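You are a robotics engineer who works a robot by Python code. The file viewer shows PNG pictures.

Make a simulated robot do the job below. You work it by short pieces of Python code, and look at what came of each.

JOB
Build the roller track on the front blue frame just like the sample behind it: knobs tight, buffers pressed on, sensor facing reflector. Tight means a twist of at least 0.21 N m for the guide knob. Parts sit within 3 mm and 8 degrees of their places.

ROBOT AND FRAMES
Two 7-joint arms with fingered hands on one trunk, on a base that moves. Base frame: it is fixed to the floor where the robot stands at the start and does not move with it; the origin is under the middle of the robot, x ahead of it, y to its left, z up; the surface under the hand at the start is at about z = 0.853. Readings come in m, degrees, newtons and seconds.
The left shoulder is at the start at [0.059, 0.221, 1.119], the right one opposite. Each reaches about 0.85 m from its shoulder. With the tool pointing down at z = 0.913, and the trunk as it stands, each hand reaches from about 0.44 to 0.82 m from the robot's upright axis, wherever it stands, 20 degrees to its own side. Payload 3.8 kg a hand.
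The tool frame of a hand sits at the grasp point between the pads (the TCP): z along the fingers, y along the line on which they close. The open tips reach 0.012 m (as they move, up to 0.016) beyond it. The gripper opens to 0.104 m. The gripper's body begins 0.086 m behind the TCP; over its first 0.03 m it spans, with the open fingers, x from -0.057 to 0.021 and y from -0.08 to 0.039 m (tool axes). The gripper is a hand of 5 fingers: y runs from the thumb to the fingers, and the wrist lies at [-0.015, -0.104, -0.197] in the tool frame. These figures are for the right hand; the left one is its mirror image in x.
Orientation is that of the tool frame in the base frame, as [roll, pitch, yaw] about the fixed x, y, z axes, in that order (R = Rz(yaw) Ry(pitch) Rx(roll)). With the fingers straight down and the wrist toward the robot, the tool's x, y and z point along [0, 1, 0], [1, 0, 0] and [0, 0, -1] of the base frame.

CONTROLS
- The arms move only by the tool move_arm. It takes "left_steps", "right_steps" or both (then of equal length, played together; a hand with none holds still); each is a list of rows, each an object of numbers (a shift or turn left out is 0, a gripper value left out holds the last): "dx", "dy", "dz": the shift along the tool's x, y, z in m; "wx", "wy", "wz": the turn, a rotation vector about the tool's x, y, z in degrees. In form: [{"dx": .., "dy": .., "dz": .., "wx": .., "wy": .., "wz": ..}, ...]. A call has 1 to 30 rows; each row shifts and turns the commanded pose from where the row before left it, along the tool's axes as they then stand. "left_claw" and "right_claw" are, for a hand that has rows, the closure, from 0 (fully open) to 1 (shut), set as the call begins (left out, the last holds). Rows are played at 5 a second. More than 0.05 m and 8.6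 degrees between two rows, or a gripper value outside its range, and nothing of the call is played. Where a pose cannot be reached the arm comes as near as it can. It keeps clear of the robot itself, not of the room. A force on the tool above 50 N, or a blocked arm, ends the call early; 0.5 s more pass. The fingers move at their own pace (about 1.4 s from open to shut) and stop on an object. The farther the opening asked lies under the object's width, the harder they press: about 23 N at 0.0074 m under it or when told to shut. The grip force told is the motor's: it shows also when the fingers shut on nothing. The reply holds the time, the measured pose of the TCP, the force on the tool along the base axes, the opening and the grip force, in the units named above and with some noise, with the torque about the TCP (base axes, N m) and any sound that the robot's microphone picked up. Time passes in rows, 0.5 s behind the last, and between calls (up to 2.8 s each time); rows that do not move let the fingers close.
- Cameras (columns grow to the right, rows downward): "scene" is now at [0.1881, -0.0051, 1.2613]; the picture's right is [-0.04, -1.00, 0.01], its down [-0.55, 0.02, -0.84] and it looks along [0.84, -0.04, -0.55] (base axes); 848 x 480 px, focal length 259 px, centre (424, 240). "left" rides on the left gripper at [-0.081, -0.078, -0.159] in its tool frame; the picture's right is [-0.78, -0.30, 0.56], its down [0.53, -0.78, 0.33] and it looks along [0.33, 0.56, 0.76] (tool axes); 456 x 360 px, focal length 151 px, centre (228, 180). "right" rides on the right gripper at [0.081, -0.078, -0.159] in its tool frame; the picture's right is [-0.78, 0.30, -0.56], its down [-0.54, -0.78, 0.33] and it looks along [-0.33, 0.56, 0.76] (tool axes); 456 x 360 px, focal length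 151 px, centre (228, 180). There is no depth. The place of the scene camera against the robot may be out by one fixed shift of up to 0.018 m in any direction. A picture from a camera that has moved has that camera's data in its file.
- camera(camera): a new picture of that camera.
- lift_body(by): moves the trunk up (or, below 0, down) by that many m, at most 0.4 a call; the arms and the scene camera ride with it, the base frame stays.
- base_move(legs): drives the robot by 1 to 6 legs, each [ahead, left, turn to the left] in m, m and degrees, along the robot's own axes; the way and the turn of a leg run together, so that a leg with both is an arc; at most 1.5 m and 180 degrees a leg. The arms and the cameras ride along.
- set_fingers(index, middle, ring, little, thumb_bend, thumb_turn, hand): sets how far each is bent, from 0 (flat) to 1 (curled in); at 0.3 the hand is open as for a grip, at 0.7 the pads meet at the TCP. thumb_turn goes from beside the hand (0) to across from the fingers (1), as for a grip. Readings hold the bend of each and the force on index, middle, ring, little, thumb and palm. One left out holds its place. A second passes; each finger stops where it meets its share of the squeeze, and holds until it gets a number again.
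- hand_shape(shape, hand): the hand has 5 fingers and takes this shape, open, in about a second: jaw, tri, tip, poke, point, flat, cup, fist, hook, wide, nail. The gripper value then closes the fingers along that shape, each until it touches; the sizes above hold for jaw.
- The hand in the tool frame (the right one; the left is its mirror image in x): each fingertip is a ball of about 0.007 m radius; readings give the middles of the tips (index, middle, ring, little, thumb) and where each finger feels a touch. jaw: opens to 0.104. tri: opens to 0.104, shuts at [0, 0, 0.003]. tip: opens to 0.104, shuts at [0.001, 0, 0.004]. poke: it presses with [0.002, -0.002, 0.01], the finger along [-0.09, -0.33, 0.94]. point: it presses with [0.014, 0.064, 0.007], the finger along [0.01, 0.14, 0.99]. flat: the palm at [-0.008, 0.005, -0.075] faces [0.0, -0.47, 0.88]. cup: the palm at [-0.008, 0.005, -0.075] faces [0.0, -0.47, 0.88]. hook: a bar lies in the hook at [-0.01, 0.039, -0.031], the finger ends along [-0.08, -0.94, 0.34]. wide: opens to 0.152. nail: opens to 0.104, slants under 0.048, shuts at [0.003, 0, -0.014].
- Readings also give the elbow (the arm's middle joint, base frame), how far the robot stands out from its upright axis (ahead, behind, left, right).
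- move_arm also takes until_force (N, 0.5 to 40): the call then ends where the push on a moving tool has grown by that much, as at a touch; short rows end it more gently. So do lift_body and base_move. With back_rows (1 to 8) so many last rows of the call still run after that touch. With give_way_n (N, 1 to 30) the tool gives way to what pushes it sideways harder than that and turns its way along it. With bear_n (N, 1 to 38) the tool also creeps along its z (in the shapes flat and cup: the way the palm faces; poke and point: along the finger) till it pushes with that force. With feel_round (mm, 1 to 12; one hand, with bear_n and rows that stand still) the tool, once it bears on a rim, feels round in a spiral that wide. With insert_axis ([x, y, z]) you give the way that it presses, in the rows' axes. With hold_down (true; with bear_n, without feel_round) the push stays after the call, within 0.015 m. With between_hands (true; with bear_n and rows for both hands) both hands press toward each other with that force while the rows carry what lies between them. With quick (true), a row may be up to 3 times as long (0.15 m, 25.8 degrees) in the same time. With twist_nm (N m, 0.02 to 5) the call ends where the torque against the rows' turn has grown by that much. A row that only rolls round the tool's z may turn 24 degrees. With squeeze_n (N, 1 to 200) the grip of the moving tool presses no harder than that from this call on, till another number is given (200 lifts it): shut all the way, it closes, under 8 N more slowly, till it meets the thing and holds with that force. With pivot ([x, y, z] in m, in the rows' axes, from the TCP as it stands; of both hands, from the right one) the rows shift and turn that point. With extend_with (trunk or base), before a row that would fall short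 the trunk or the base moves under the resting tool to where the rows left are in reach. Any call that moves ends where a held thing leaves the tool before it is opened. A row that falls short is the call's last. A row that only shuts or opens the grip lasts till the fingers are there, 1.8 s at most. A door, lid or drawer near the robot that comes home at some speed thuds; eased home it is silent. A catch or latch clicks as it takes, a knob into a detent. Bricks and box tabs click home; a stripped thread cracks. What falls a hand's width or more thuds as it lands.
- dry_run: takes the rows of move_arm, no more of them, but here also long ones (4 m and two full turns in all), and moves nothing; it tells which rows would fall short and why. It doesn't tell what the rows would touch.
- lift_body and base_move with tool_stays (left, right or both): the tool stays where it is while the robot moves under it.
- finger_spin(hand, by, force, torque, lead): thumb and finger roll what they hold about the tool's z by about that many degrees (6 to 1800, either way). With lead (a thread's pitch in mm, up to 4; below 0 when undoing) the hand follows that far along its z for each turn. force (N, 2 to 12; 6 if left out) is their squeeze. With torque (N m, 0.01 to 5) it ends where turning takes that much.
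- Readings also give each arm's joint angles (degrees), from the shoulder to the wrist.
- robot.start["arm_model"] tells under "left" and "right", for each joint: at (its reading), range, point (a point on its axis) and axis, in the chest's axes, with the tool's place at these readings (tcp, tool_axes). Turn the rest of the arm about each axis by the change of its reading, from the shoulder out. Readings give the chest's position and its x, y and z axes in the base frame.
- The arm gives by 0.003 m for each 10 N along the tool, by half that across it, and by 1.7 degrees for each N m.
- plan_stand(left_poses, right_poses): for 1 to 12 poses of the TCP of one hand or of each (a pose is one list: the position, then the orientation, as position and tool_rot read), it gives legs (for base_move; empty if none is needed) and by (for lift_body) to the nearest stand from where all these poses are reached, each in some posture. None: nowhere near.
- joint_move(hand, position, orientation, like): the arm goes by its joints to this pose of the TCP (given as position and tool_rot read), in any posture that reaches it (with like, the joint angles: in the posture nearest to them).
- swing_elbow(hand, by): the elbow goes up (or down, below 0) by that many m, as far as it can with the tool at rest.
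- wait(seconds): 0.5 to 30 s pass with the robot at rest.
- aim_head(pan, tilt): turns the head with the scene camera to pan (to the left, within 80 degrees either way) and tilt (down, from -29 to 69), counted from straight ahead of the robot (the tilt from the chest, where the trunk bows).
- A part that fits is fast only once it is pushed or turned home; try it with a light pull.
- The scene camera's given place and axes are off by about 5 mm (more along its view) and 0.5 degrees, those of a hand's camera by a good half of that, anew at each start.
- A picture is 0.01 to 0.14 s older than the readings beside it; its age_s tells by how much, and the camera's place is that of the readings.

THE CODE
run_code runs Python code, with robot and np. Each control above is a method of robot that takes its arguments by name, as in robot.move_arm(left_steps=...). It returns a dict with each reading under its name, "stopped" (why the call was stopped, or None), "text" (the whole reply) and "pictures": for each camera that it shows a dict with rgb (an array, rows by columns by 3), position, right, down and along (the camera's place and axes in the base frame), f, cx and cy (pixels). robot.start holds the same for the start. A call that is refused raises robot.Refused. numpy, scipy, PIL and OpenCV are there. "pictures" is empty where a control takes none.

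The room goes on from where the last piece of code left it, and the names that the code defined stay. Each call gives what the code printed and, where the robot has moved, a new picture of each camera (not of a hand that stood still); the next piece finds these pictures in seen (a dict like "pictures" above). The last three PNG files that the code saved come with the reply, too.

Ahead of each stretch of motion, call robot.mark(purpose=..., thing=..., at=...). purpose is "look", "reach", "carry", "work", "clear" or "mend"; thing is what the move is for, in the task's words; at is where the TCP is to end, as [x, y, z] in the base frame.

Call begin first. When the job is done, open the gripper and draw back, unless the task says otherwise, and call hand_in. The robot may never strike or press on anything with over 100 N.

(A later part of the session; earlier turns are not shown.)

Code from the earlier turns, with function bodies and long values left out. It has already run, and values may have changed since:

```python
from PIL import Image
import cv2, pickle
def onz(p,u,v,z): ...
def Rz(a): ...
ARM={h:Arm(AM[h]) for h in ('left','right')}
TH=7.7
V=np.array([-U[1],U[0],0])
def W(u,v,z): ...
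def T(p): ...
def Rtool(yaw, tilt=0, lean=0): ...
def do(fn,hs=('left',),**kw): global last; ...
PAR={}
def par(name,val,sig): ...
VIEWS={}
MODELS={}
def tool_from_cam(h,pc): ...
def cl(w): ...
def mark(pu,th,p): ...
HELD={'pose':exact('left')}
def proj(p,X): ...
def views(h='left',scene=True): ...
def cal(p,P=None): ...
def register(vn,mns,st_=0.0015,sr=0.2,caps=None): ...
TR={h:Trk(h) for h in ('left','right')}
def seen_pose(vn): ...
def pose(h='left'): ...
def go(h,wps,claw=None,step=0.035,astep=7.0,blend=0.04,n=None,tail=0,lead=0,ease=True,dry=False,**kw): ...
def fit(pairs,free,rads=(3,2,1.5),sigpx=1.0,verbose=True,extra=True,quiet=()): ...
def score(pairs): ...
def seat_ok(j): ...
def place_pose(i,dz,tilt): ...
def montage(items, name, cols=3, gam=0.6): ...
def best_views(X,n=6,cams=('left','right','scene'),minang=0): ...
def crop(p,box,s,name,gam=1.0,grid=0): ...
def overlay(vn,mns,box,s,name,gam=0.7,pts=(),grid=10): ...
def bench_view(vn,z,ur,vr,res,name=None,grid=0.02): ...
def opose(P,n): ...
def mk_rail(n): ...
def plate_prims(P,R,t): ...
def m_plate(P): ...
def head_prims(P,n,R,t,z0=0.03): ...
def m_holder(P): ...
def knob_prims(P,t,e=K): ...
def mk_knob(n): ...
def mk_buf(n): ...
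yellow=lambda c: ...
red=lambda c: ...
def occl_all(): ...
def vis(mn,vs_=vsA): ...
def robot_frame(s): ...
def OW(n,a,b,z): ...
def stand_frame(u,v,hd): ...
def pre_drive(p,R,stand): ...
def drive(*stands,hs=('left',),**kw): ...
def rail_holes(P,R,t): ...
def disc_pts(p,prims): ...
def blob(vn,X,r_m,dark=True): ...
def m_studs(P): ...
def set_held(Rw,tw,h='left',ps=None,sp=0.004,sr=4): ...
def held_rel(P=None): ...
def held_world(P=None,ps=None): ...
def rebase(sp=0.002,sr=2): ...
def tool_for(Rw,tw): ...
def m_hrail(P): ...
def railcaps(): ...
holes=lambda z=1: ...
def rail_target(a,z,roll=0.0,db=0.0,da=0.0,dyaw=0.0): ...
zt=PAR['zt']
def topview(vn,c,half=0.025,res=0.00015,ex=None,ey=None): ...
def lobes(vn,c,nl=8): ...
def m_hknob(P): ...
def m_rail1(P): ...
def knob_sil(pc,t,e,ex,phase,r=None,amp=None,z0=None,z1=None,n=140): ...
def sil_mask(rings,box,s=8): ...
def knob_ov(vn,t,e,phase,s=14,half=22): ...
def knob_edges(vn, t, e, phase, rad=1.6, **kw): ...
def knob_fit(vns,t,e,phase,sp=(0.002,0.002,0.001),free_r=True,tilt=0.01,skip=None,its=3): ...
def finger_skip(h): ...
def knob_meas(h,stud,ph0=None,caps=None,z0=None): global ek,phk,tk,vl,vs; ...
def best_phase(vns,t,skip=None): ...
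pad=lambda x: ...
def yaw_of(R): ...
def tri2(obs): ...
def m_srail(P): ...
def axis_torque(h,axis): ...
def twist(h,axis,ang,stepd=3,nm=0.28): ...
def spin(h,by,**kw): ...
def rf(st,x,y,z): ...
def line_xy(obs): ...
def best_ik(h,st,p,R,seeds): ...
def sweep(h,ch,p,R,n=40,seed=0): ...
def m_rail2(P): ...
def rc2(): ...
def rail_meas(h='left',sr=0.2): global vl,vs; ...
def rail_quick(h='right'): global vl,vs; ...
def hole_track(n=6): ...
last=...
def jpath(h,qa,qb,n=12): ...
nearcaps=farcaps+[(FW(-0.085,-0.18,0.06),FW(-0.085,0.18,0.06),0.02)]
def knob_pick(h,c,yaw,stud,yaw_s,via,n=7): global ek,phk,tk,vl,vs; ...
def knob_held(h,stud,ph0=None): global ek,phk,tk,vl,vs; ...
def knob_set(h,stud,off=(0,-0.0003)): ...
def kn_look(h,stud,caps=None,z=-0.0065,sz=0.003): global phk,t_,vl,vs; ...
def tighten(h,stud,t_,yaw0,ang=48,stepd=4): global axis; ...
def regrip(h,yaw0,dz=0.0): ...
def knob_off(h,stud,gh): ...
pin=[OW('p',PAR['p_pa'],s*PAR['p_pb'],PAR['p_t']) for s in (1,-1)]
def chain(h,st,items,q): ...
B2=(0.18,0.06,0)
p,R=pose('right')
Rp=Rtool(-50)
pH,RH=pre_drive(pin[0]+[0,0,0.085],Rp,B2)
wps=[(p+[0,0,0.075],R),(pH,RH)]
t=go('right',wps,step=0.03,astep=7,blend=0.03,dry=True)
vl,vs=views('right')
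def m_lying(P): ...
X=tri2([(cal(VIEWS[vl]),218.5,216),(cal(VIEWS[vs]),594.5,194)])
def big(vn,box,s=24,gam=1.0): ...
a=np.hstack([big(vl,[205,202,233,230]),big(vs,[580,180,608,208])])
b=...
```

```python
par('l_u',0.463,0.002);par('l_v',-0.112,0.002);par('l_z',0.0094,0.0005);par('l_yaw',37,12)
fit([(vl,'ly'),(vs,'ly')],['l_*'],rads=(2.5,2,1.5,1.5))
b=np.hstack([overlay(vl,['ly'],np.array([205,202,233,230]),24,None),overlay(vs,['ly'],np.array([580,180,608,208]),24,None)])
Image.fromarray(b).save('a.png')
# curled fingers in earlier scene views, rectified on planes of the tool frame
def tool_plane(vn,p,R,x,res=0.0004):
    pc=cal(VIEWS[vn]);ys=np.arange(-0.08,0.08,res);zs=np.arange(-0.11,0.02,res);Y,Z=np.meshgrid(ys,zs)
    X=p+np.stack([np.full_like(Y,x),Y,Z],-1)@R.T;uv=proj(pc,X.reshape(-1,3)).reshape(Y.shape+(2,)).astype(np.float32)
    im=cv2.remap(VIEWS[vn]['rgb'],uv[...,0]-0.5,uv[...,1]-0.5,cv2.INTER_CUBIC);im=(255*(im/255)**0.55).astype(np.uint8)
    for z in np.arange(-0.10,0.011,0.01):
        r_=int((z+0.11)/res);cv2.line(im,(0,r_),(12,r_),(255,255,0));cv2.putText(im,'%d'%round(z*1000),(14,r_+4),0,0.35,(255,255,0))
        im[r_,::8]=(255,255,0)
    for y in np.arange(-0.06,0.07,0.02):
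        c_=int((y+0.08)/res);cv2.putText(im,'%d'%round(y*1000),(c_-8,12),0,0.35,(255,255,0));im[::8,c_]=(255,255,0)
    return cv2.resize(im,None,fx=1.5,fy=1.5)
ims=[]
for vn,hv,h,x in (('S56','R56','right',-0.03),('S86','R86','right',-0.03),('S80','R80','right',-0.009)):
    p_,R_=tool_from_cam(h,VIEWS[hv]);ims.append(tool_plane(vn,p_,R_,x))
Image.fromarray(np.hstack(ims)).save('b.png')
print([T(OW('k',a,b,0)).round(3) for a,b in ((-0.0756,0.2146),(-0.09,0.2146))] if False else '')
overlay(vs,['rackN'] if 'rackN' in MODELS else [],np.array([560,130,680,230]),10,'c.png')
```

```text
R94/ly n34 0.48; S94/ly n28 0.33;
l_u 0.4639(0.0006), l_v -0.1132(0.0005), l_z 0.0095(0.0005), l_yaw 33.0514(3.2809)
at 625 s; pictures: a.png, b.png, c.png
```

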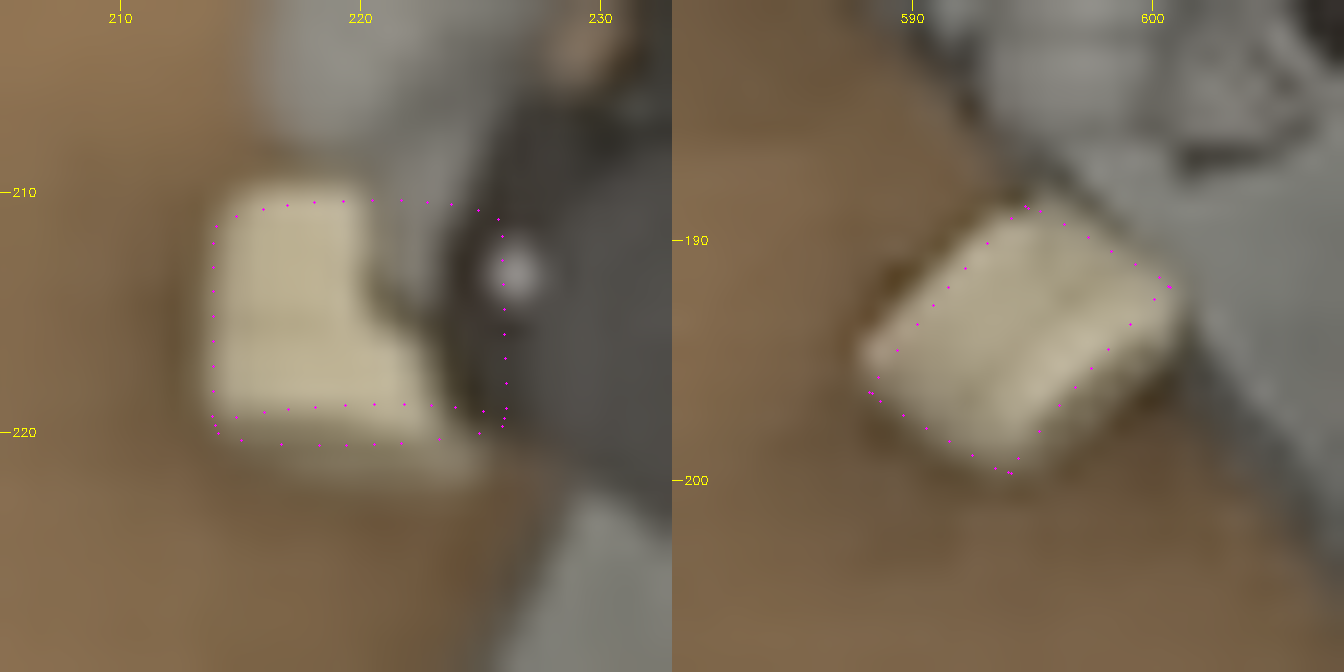

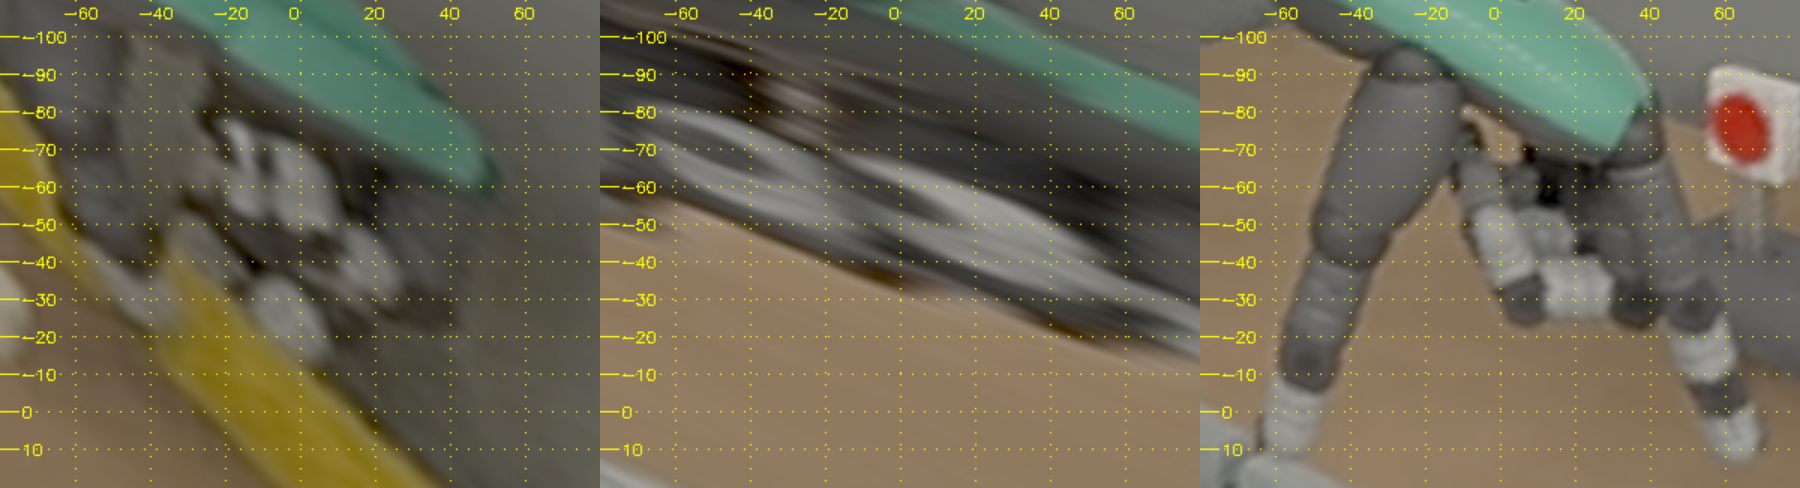

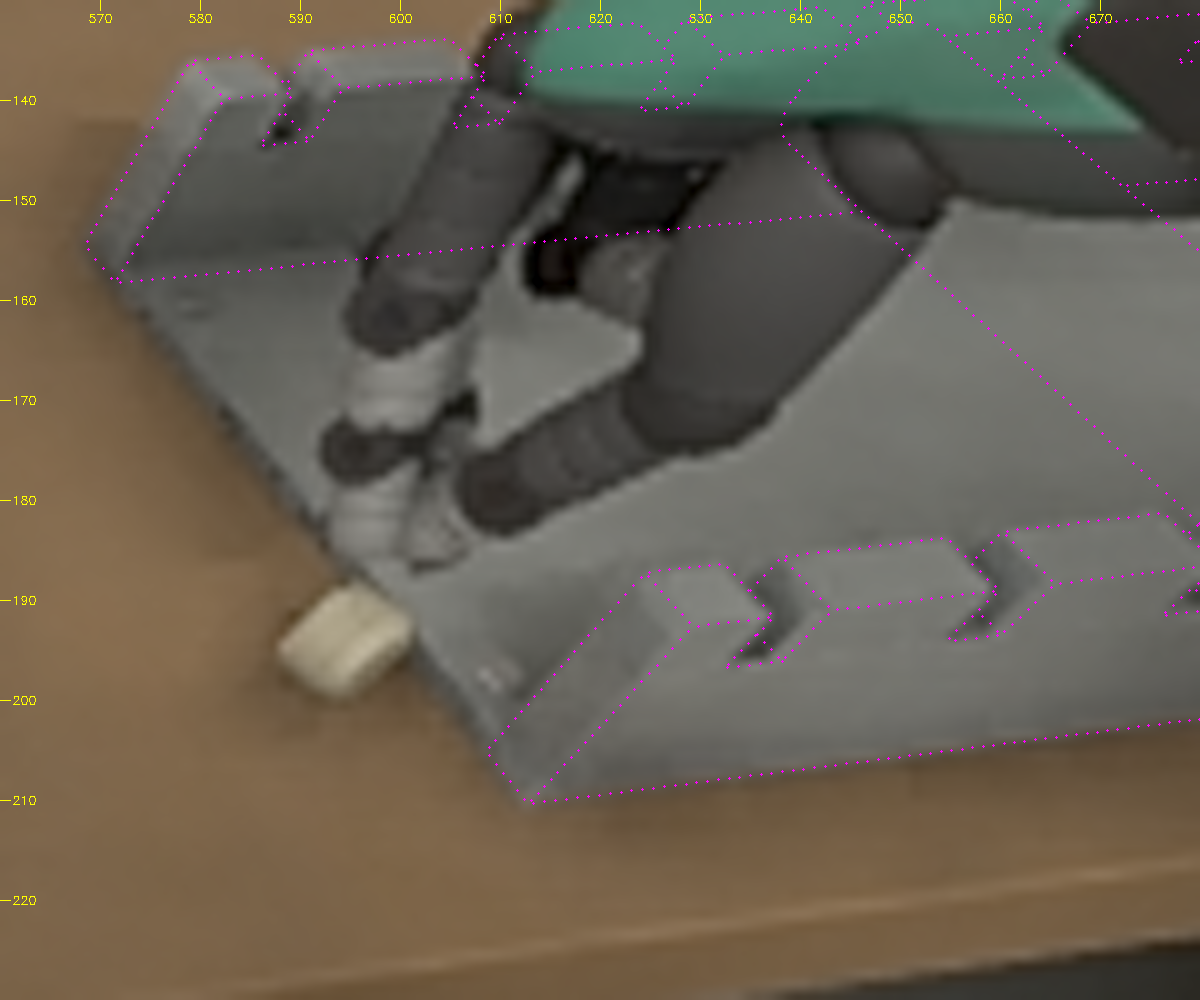

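```python
import inspect
vl,vs=views('right')
print(vl,vs)
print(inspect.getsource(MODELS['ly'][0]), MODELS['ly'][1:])
print({k:round(v,4) for k,v in PAR.items() if k.startswith('l_') or k.startswith('b_')})
pl=cal(VIEWS[vl]); c=proj(pl,W(0.4639,-0.1132,zt+0.0095))[0];print(c)
box=np.array([c[0]-45,c[1]-40,c[0]+45,c[1]+40]).astype(int)
overlay(vl,[],box,10,'a.png')
Image.fromarray(VIEWS[vs]['rgb']).resize((1696,960),Image.BICUBIC).save('b.png')
Image.fromarray(VIEWS[vl]['rgb']).resize((1368,1080),Image.BICUBIC).save('c.png')
print(last['text'])
```

```text
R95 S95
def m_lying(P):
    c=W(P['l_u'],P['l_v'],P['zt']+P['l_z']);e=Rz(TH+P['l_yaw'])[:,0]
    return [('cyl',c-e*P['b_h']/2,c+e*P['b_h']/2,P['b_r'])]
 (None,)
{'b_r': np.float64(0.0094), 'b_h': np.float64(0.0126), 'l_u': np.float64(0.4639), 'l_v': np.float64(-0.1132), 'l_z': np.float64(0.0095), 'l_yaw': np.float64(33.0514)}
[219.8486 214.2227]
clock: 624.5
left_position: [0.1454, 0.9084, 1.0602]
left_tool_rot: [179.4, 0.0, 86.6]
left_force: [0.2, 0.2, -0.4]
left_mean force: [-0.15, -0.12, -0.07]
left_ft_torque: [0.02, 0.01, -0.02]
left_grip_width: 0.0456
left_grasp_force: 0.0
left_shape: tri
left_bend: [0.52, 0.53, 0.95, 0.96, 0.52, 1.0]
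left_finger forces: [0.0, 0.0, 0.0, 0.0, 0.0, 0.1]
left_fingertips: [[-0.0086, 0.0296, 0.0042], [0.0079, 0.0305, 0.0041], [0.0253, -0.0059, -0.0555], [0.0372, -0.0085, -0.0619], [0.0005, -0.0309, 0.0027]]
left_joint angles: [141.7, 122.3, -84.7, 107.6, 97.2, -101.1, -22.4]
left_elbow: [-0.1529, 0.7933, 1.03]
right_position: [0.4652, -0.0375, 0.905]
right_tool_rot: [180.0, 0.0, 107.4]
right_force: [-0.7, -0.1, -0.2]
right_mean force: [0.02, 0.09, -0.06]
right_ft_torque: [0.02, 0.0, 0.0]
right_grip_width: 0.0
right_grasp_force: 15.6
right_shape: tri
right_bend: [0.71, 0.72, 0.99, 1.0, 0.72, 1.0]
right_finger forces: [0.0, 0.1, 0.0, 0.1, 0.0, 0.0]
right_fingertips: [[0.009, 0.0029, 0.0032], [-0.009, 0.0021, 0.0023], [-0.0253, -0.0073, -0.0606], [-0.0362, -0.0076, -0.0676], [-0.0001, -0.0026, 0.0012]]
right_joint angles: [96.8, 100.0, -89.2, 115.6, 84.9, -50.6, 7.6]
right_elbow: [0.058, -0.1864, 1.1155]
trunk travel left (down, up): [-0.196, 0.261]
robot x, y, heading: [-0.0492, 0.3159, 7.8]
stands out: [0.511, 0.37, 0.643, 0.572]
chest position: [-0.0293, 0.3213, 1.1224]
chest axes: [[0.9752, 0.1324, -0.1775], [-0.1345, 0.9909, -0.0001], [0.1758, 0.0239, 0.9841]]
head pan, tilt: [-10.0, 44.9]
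at 625 s; pictures: a.png, b.png, c.png
```

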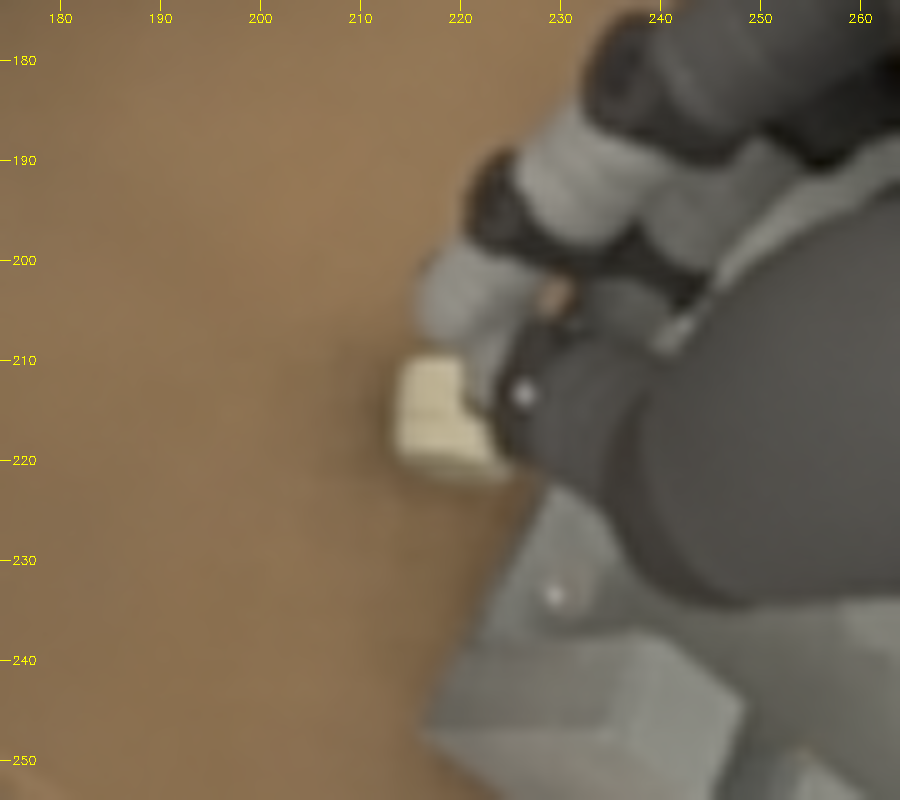

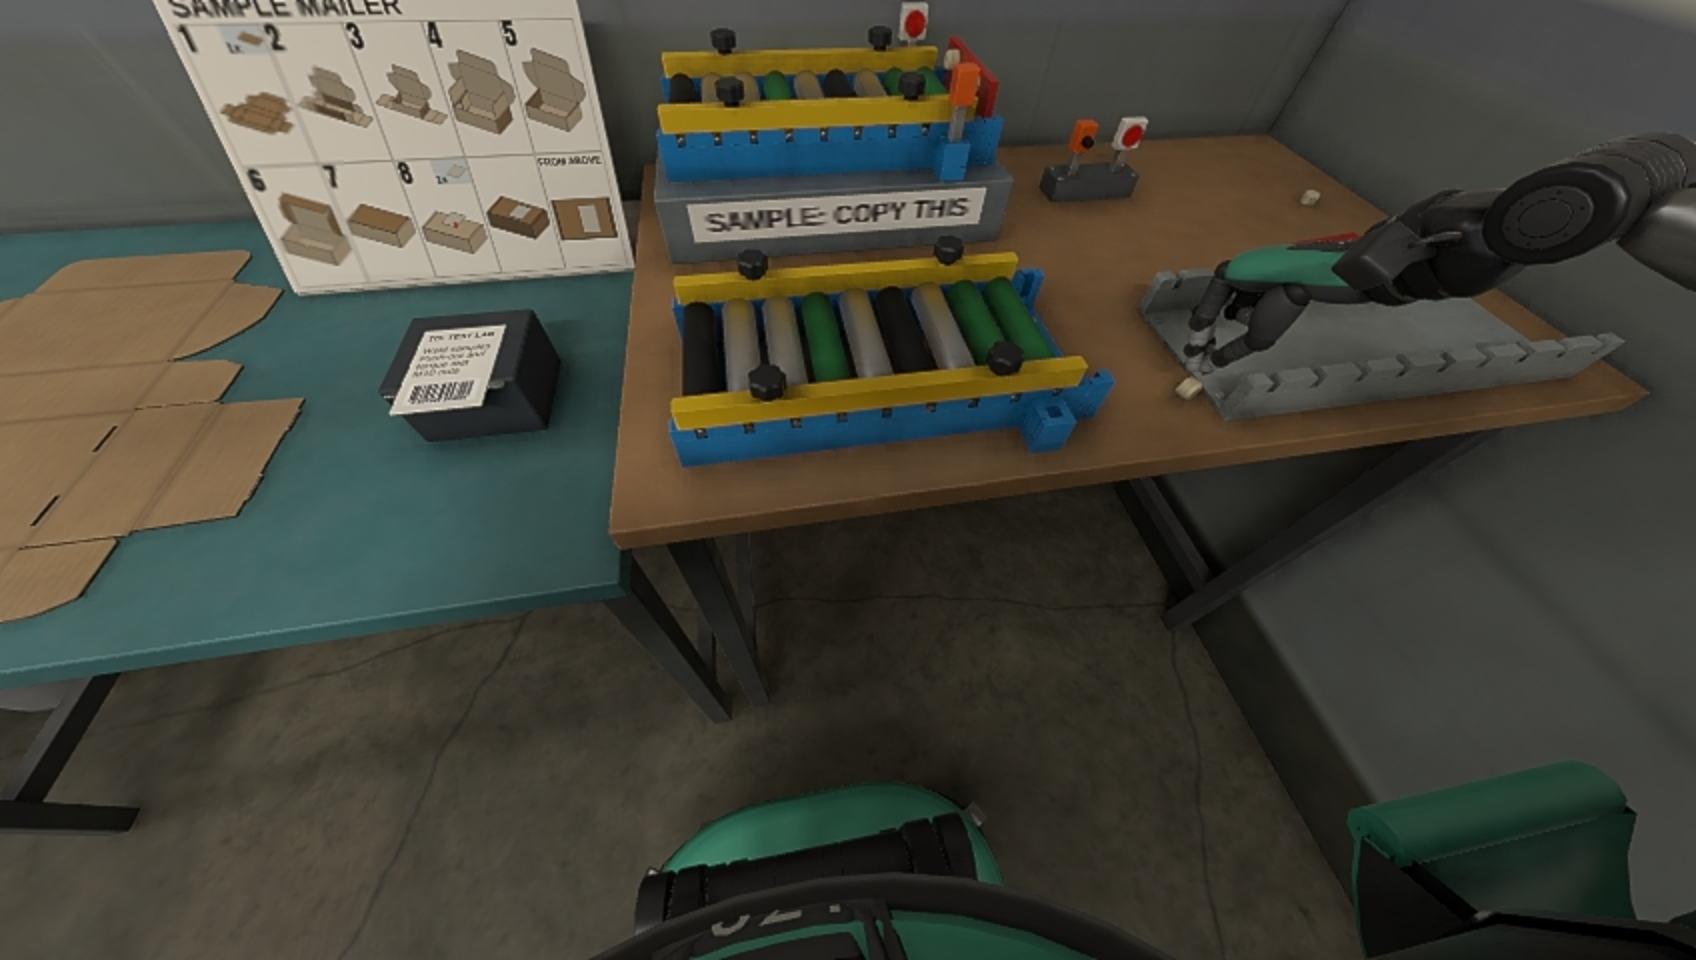

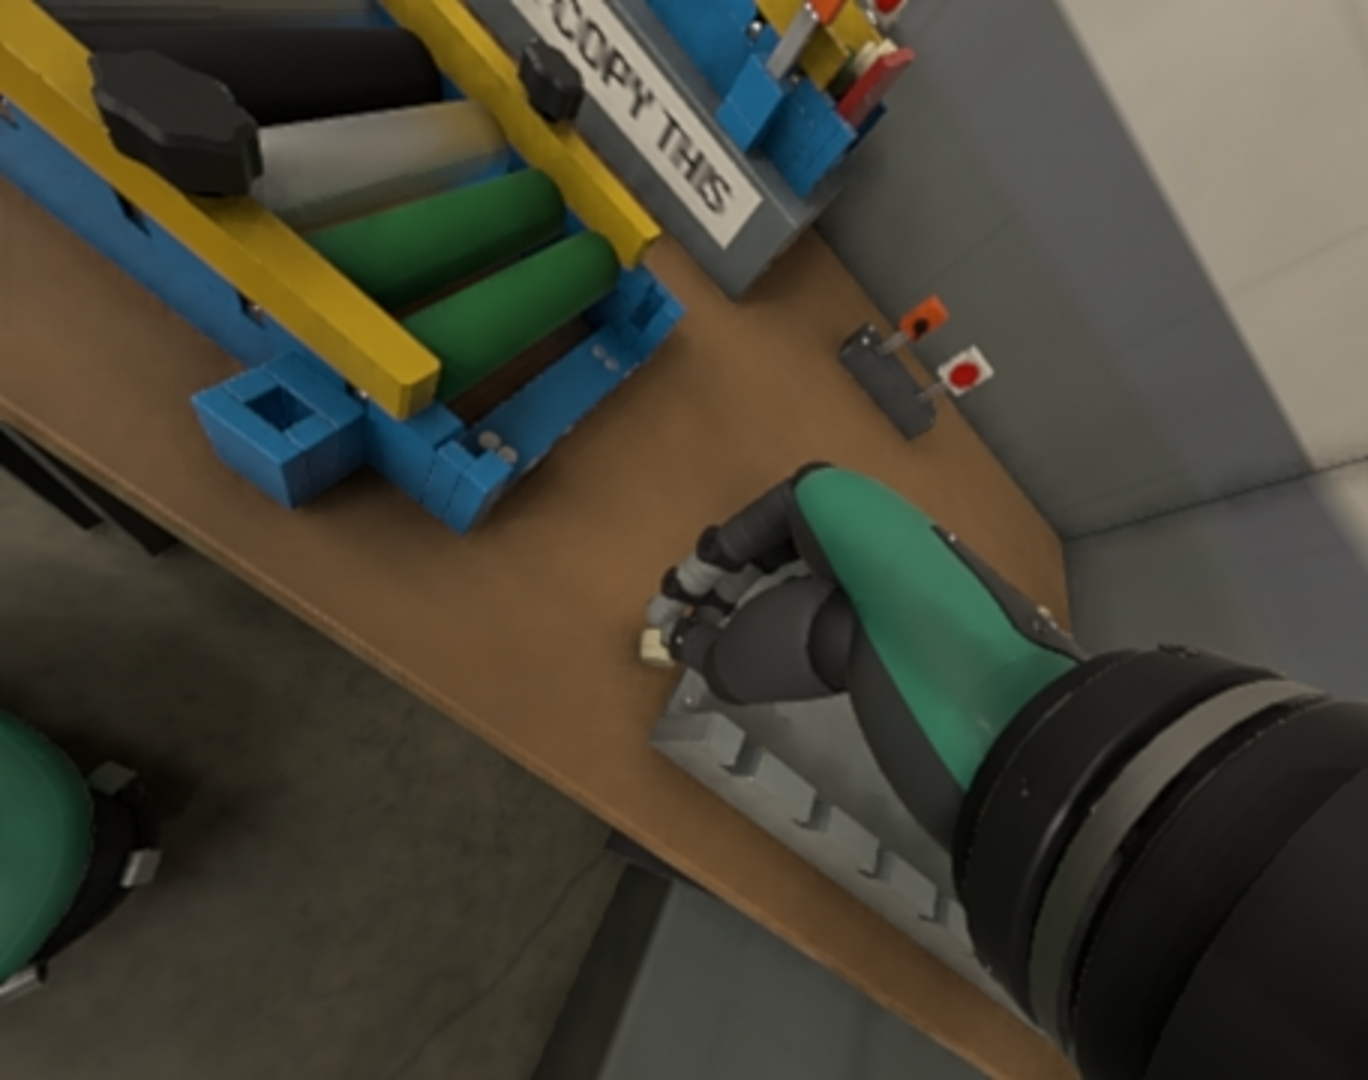

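```python
print(ARM['right'].rng)
q0=np.array(last['right_joint angles'])
cb=W(0.4639,-0.1132,zt+0.0125)
for st in [(-0.007,0.32,0),(0.0,0.1,0),(-0.1,0.1,0),(0.05,0.06,0)]:
    print(st)
    for yw in (60,85):
        items=[('pick',cb,Rtool(-55,lean=-10)),('up',cb+[0,0,0.07],Rtool(-10,lean=-15)),('mid',W(0.45,-0.08,zt+0.06),Rtool(yw/2+10,lean=-35)),('rel',W(0.44,-0.075,zt+0.012),Rtool(yw,lean=-68))]
        chain('right',st,items,q0)
```

```text
[[ -66.  170.]
 [ -23.  147.]
 [-147.  147.]
 [   2.  144.]
 [-164.  164.]
 [-115.  115.]
 [-172.  172.]]
(-0.007, 0.32, 0)
    r pick [ 88.  79. -87. 114.  48. -93.  88.] 0.0 22 elbow [ 0.14 -0.18  1.1 ]
    r up [ 90.  93. -78. 122.  56. -71.  40.] 0.0 22 elbow [ 0.07 -0.19  1.12]
    r mid [ 79. 106. -79. 132.  57. -37.  -7.] 0.0 12 elbow [ 0.   -0.19  1.14]
    r rel [ 100.  113. -126.  133.  -48.  -17.   42.] 0.0 11 elbow [-0.04 -0.18  1.1 ]
    r pick [ 88.  79. -87. 114.  48. -93.  88.] 0.0 22 elbow [ 0.14 -0.18  1.1 ]
    r up [ 90.  93. -78. 122.  56. -71.  40.] 0.0 22 elbow [ 0.07 -0.19  1.12]
    r mid [ 78. 108. -78. 128.  81. -30. -38.] 0.0 16 elbow [-0.   -0.19  1.15]
    r rel [ 140.  132. -141.  118.  124.  -37. -148.] 0.0 6 elbow [-0.07 -0.13  0.99]
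(0.0, 0.1, 0)
    r pick [ 103.   46. -103.  116.   61. -108.  120.] 0.0 7 elbow [ 0.28 -0.31  1.12]
    r up [110.  60. -99. 131.  55. -94.  75.] 0.0 13 elbow [ 0.23 -0.36  1.15]
    r mid [ 98.  68. -97. 143.  34. -75.  33.] 0.0 1 elbow [ 0.2  -0.38  1.11]
    r rel [ 63.  69. -97. 144. -28. -69.  20.] 0.004 0 elbow [ 0.16 -0.38  1.04]
    r pick [ 103.   46. -103.  116.   61. -108.  120.] 0.0 7 elbow [ 0.28 -0.31  1.12]
    r up [110.  60. -99. 131.  55. -94.  75.] 0.0 13 elbow [ 0.23 -0.36  1.15]
    r mid [ 97.  75. -95. 144.  38. -60.  18.] 0.0 0 elbow [ 0.16 -0.4   1.11]
    r rel [ 65.  88. -95. 142. -41. -26.  30.] 0.0 2 elbow [ 0.09 -0.41  1.09]
(-0.1, 0.1, 0)
    r pick [  99.   36.  -98.   91.   57. -103.  106.] 0.0 12 elbow [ 0.21 -0.27  1.11]
    r up [106.  49. -95. 108.  54. -87.  65.] 0.0 28 elbow [ 0.17 -0.32  1.14]
    r mid [ 97.  58. -93. 122.  39. -66.  25.] 0.0 22 elbow [ 0.14 -0.35  1.11]
    r rel [ 74.  62. -95. 128. -16. -59.  20.] 0.0 16 elbow [ 0.1  -0.37  1.05]
    r pick [  99.   36.  -98.   91.   57. -103.  106.] 0.0 12 elbow [ 0.21 -0.27  1.11]
    r up [106.  49. -95. 108.  54. -87.  65.] 0.0 28 elbow [ 0.17 -0.32  1.14]
    r mid [ 96.  63. -93. 123.  45. -54.  10.] 0.0 21 elbow [ 0.12 -0.37  1.11]
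    r rel [ 67.  75. -86. 125. -22. -18.  18.] 0.0 19 elbow [ 0.05 -0.4   1.06]
(0.05, 0.06, 0)
    r pick [ 111.   39. -112.  123.   71. -107.  134.] 0.0 8 elbow [ 0.35 -0.32  1.16]
    r up [ 119.   53. -106.  138.   61.  -97.   89.] 0.0 6 elbow [ 0.3  -0.38  1.18]
    r mid [ 96.  54. -94. 144.  35. -88.  41.] 0.027 0 elbow [ 0.3  -0.38  1.1 ]
    r rel [ 50.  57. -95. 144. -38. -82.  15.] 0.023 0 elbow [ 0.23 -0.39  0.98]
    r pick [ 111.   39. -112.  123.   71. -107.  134.] 0.0 8 elbow [ 0.35 -0.32  1.16]
    r up [ 119.   53. -106.  138.   61.  -97.   89.] 0.0 6 elbow [ 0.3  -0.38  1.18]
    r mid [ 88.  63. -86. 144.  38. -74.  23.] 0.037 0 elbow [ 0.27 -0.41  1.09]
    r rel [ 38.  82. -78. 144. -49. -34.  26.] 0.027 0 elbow [ 0.15 -0.45  1.06]
at 625 s; pictures: none, as the robot has not moved
```

```python
Rp=Rtool(-55,lean=-10)
cb=W(0.4639,-0.1132,zt+0.0095)
hov=cb-Rp[:,2]*0.048
mark('mend','buffer that fell on its side',hov)
do('hand_shape',hs=('right',),shape='tip',hand='right');TR['right'].reset()
go('right',[(W(0.46,-0.105,zt+0.072),Rtool(-22,lean=-5)),(hov,Rp)],claw=cl(0.036),squeeze_n=8,tail=1)
print(last['right_fingertips'],last['right_grip_width'])
vl,vs=views('right')
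pl=cal(VIEWS[vl]); c=proj(pl,cb)[0];print(c)
box=np.array([c[0]-45,c[1]-40,c[0]+45,c[1]+40]).astype(int)
overlay(vl,[],box,10,'a.png');overlay(vl,['ly','rackN'],box,10,'b.png')
ps=cal(VIEWS[vs]); c=proj(ps,cb)[0];box2=np.array([c[0]-45,c[1]-40,c[0]+45,c[1]+40]).astype(int)
overlay(vs,['ly'],box2,10,'c.png')
```

```text
t 625.4 stopped: None
right uvz [ 0.456  -0.0994  0.9049] rpy [180.0, 0.0, 107.4] F [-0.1, -0.2, -0.1] Tq [0.03, -0.03, 0.0] w 0.094 g 0.0 ff [0.1, 0.0, 0.0, 0.1, 0.0, 0.0]
   q [96.8, 100.0, -89.2, 115.6, 84.9, -50.6, 7.6] elbow [ 0.033 -0.192  1.116]
t 628.3 stopped: None
right uvz [ 0.4705 -0.1076  0.909 ] rpy [179.8, 10.1, 42.9] F [-0.4, -0.5, 1.1] Tq [-0.01, 0.0, 0.04] w 0.0367 g 0.1 ff [0.0, 0.0, 0.0, 0.1, 0.0, 0.0]
   q [92.9, 77.9, -83.5, 113.8, 50.8, -98.5, 84.3] elbow [ 0.143 -0.178  1.106]
   extra {"right joints allow a turn about the tool's z of": [110.0, -230.0]}
   trk [ 0.4708 -0.1082  0.9095] innov [ 0.1  0.4 -1.5] [-0.22 -0.03  0.23]
[[-0.0003, 0.0246, 0.0039], [-0.0075, -0.0037, -0.0472], [-0.0253, -0.0078, -0.0562], [-0.0358, -0.0094, -0.0626], [0.0, -0.0258, 0.0034]] 0.0367
[209.7151 214.9238]
at 628 s; pictures: scene, right, a.png, b.png, c.png
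```

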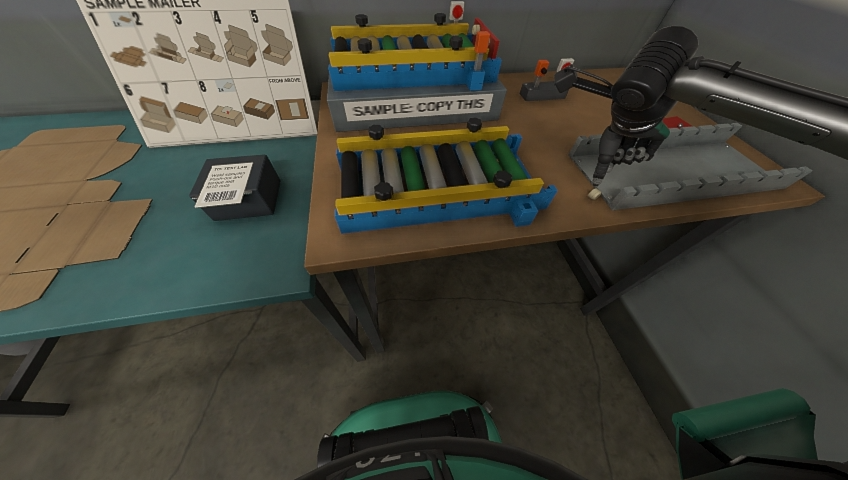

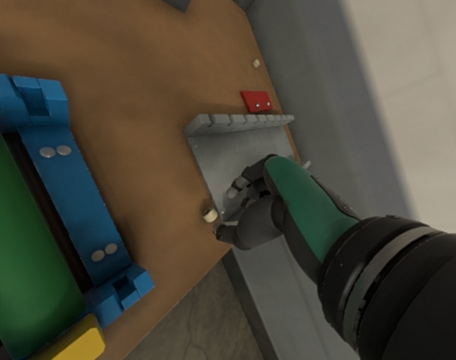

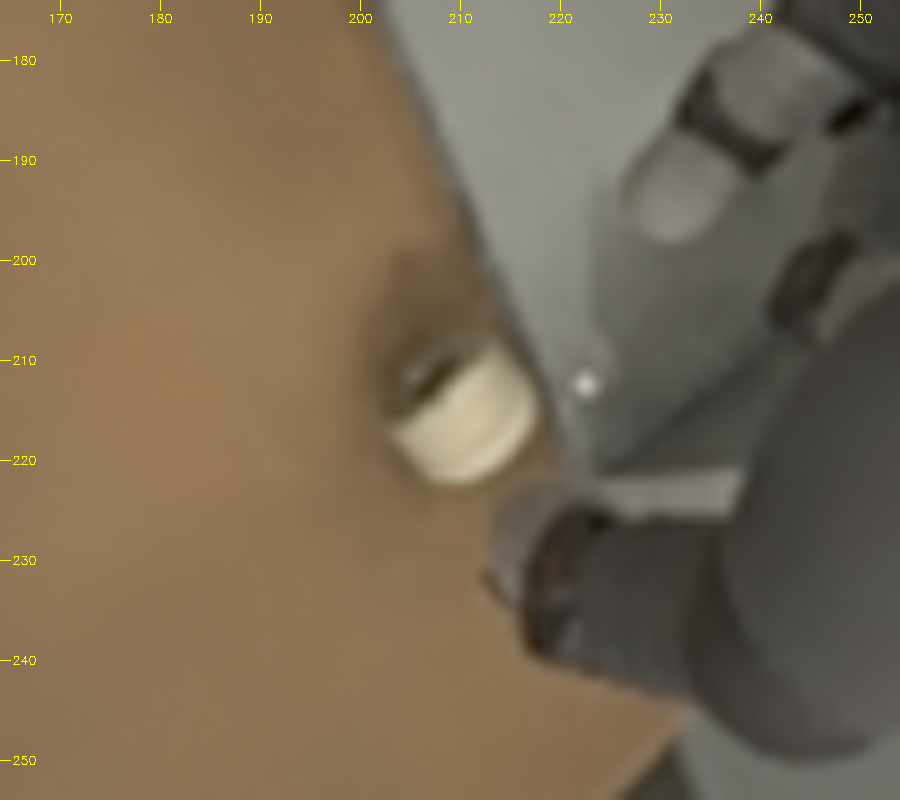

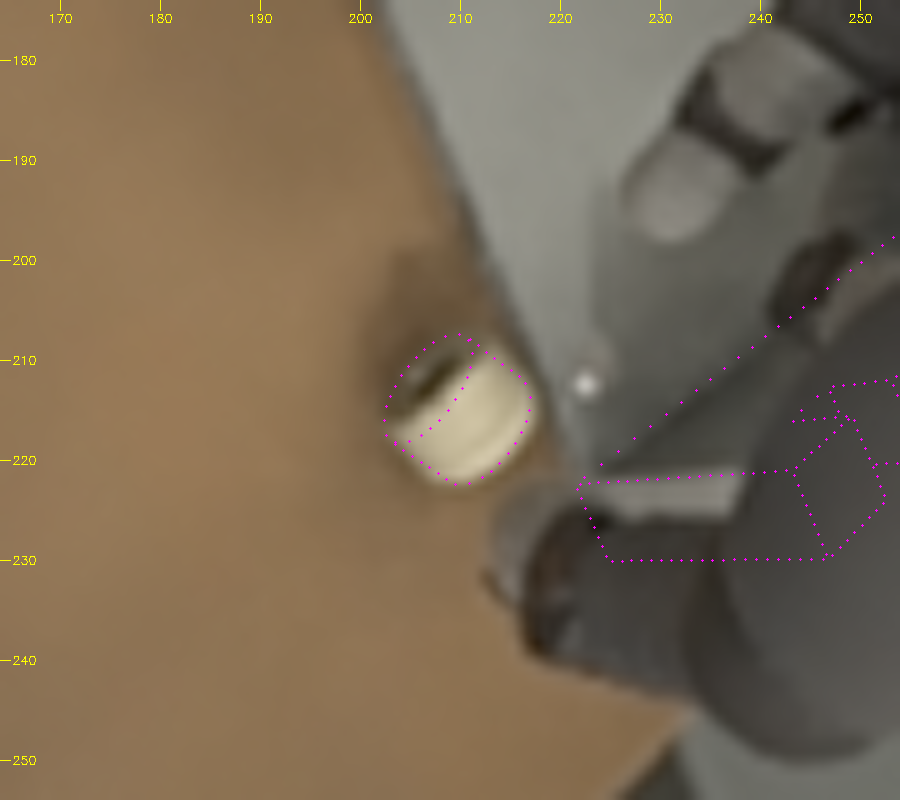

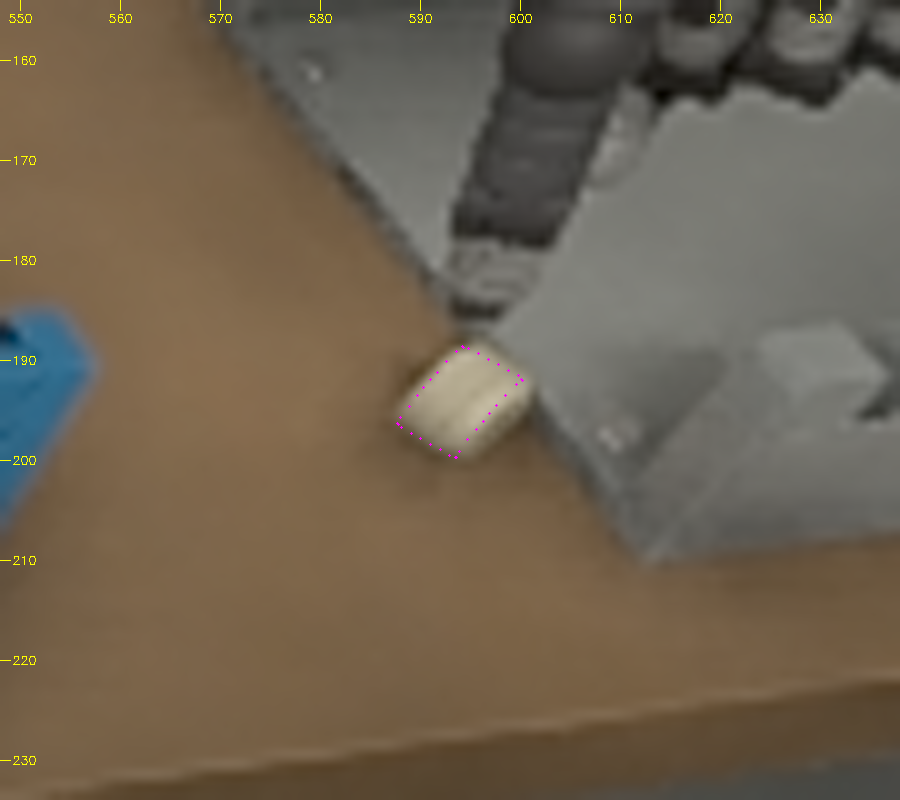

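```python
print(MODELS['rackN'][0](PAR)[:3])
register(vl,['frameR'],caps=nearcaps,st_=0.002,sr=0.3)
print(seen_pose(vl))
for y in (25,35):
    par('l_yaw',y,10);par('l_u',0.4639,0.003);par('l_v',-0.1132,0.003)
    fit([(vl,'ly'),(vs,'ly'),('S94','ly'),('R94','ly')],['l_u','l_v','l_yaw'],rads=(2,1.5,1.5))
overlay(vl,['ly'],np.array([195,200,225,230]),28,'a.png',grid=5)
overlay(vl,['frameR','rackN','plate','b2'],np.array([0,0,456,360]),3,'b.png',grid=50)
```

```text
[('box', array([[ 0.9896, -0.144 ,  0.    ],
       [ 0.144 ,  0.9896,  0.    ],
       [ 0.    ,  0.    ,  1.    ]]), array([ 0.5591, -0.2776,  0.8534]), array([-0.09  , -0.2146,  0.    ]), array([-0.0756,  0.2146,  0.0354])), ('box', array([[ 0.9896, -0.144 ,  0.    ],
       [ 0.144 ,  0.9896,  0.    ],
       [ 0.    ,  0.    ,  1.    ]]), array([ 0.5591, -0.2776,  0.8534]), array([-0.09  , -0.2146,  0.0354]), array([-0.0756, -0.1977,  0.0486])), ('box', array([[ 0.9896, -0.144 ,  0.    ],
       [ 0.144 ,  0.9896,  0.    ],
       [ 0.    ,  0.    ,  1.    ]]), array([ 0.5591, -0.2776,  0.8534]), array([-0.09  , -0.1855,  0.0354]), array([-0.0756, -0.1498,  0.0486]))]
R96/frameR n453 0.24;
vR96_tx -0.0003(0.0008), vR96_rx -0.0692(0.1662), vR96_ty 0.0012(0.0005), vR96_ry 0.0199(0.2209), vR96_tz 0.0006(0.0002), vR96_rz 0.0056(0.0517)
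(array([ 0.4811, -0.0433,  0.9092]), array([[ 0.7225,  0.6796, -0.1271],
       [ 0.6683, -0.7336, -0.1237],
       [-0.1773,  0.0044, -0.9841]]))
R96/ly n30 0.51; S96/ly n28 0.48; S94/ly n33 0.36; R94/ly n34 0.68;
l_u 0.4640(0.0004), l_v -0.1136(0.0004), l_yaw 23.6725(2.6930)
R96/ly n27 0.48; S96/ly n25 0.44; S94/ly n31 0.33; R94/ly n33 0.65;
l_u 0.4641(0.0004), l_v -0.1133(0.0004), l_yaw 30.1010(2.7837)
at 628 s; pictures: a.png, b.png
```

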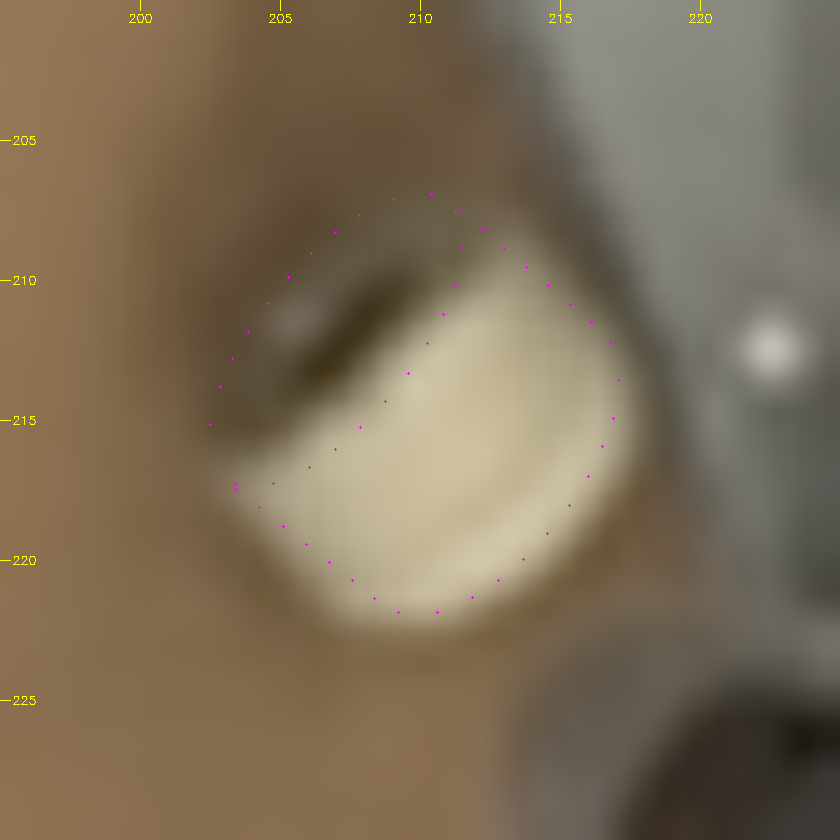

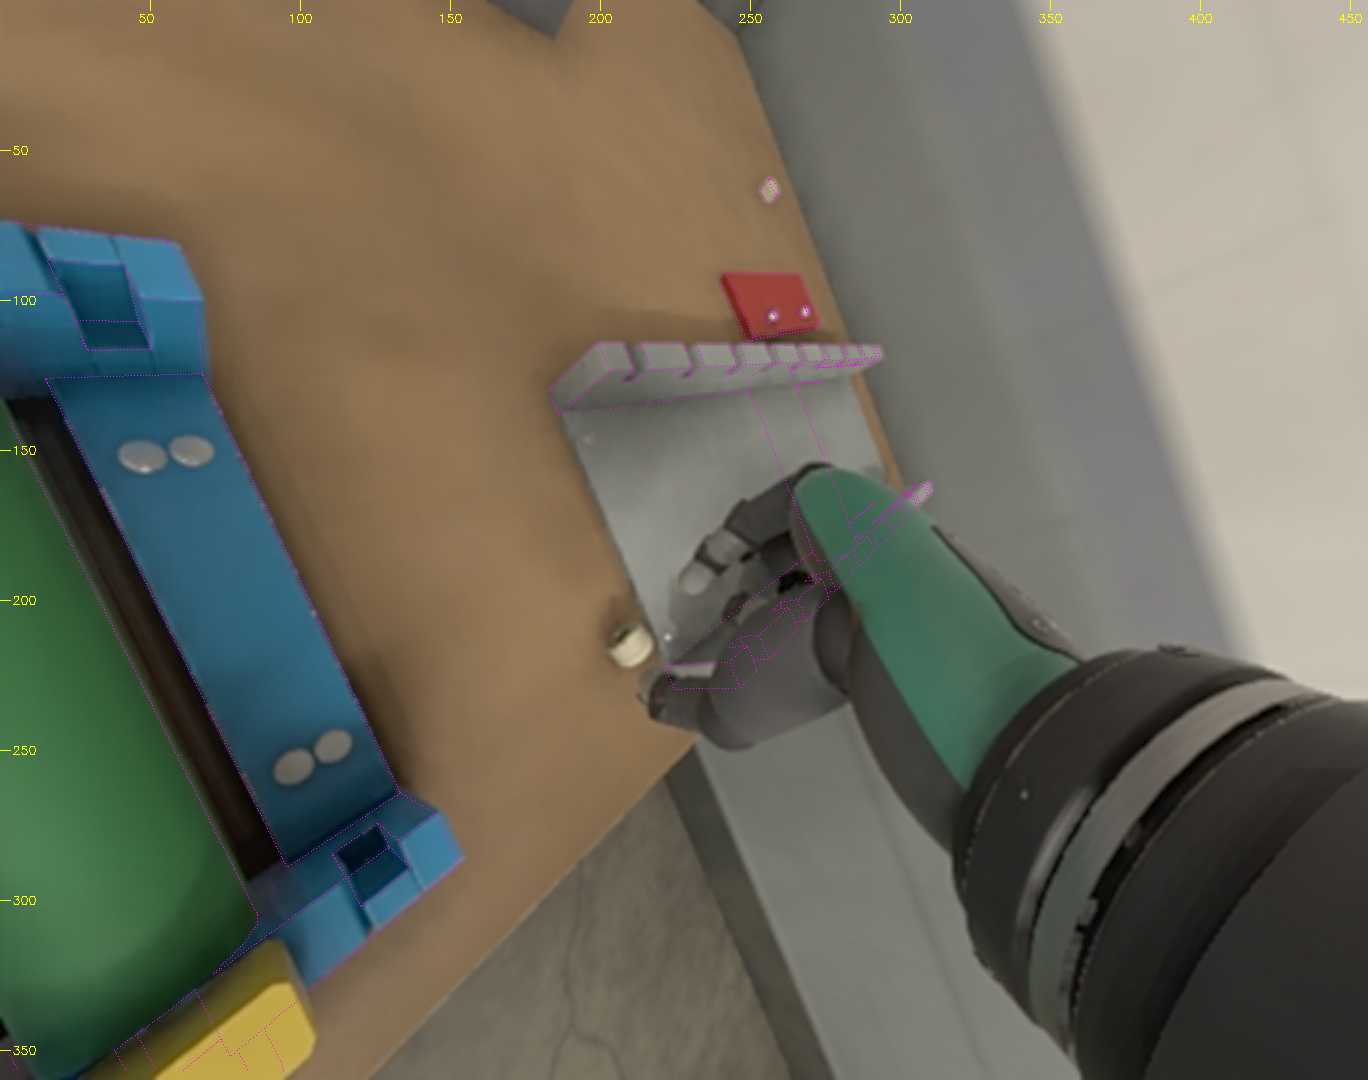

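```python
e=Rz(TH+35)[:,0]
cb=W(0.4641,-0.1135,zt+0.0095)
tg=cb+0.0007*e-Rp[:,2]*0.0037+Rp[:,1]*0.0005-V*0.0004
mark('mend','buffer that fell on its side',tg)
go('right',[(tg-Rp[:,2]*0.016,Rp)],claw=cl(0.029),step=0.014)
r=go('right',[(tg-[0,0,0.001],Rp)],step=0.006,until_force=4,tail=1)
print(last['right_fingertips'],last['right_grip_width'])
vl,vs=views('right')
register(vl,['frameR'],caps=nearcaps,st_=0.002,sr=0.3)
sp_,sR=seen_pose(vl);print(T(sp_),T(tg))
tips=np.array(last['right_fingertips']);tw=[sp_+sR@t for t in tips[[0,4]]];print([T(t).round(4) for t in tw],zt)
pl=cal(VIEWS[vl]); c=proj(pl,cb)[0];print(c)
box=np.array([c[0]-35,c[1]-30,c[0]+35,c[1]+30]).astype(int)
overlay(vl,['ly'],box,13,'a.png',pts=tw)
ps=cal(VIEWS[vs]); c=proj(ps,cb)[0];box2=np.array([c[0]-45,c[1]-40,c[0]+45,c[1]+40]).astype(int)
overlay(vs,['ly'],box2,10,'c.png',pts=tw)
```

```text
t 629.1 stopped: None
right uvz [ 0.4675 -0.111   0.884 ] rpy [179.7, 10.2, 42.9] F [0.3, -0.2, 0.2] Tq [0.0, 0.01, 0.01] w 0.0307 g 0.1 ff [0.0, 0.0, 0.0, 0.0, 0.0, 0.0]
   q [92.7, 78.6, -88.1, 114.0, 49.2, -94.9, 86.7] elbow [ 0.139 -0.18   1.103]
   extra {"right joints allow a turn about the tool's z of": [100.0, -230.0]}
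   trk [ 0.4675 -0.1119  0.8827] innov [-0.8  0.2  1.3] [-0.36 -0.01  0.25]
t 631.2 stopped: None
right uvz [ 0.4659 -0.1157  0.8657] rpy [-180.0, 10.0, 42.6] F [-0.1, 0.4, 0.4] Tq [0.02, -0.02, -0.02] w 0.032 g 0.0 ff [0.1, 0.0, 0.0, 0.1, 0.1, 0.0]
   q [90.8, 78.8, -88.8, 113.3, 48.1, -92.6, 87.9] elbow [ 0.139 -0.18   1.106]
   extra {"right joints allow a turn about the tool's z of": [100.0, -230.0]}
   trk [ 0.4655 -0.114   0.8656] innov [-0.  -1.9  0.1] [ 0.   0.  -0.1]
[[-0.0001, 0.0212, 0.0031], [-0.0092, -0.0048, -0.047], [-0.0248, -0.0075, -0.0547], [-0.0361, -0.0077, -0.0623], [-0.0003, -0.0221, 0.0032]] 0.032
R97/frameR n535 0.29;
vR97_tx 0.0015(0.0006), vR97_rx 0.0576(0.1366), vR97_ty 0.0013(0.0004), vR97_ry 0.1297(0.1937), vR97_tz 0.0001(0.0002), vR97_rz -0.1911(0.0341)
[ 0.466  -0.1138  0.8656] [ 0.4655 -0.1135  0.8665]
[array([ 0.4775, -0.1316,  0.8625]), array([ 0.4527, -0.0961,  0.8626])] 0.8533745296294306
[224.9978 210.4569]
at 631 s; pictures: scene, right, a.png, c.png
```

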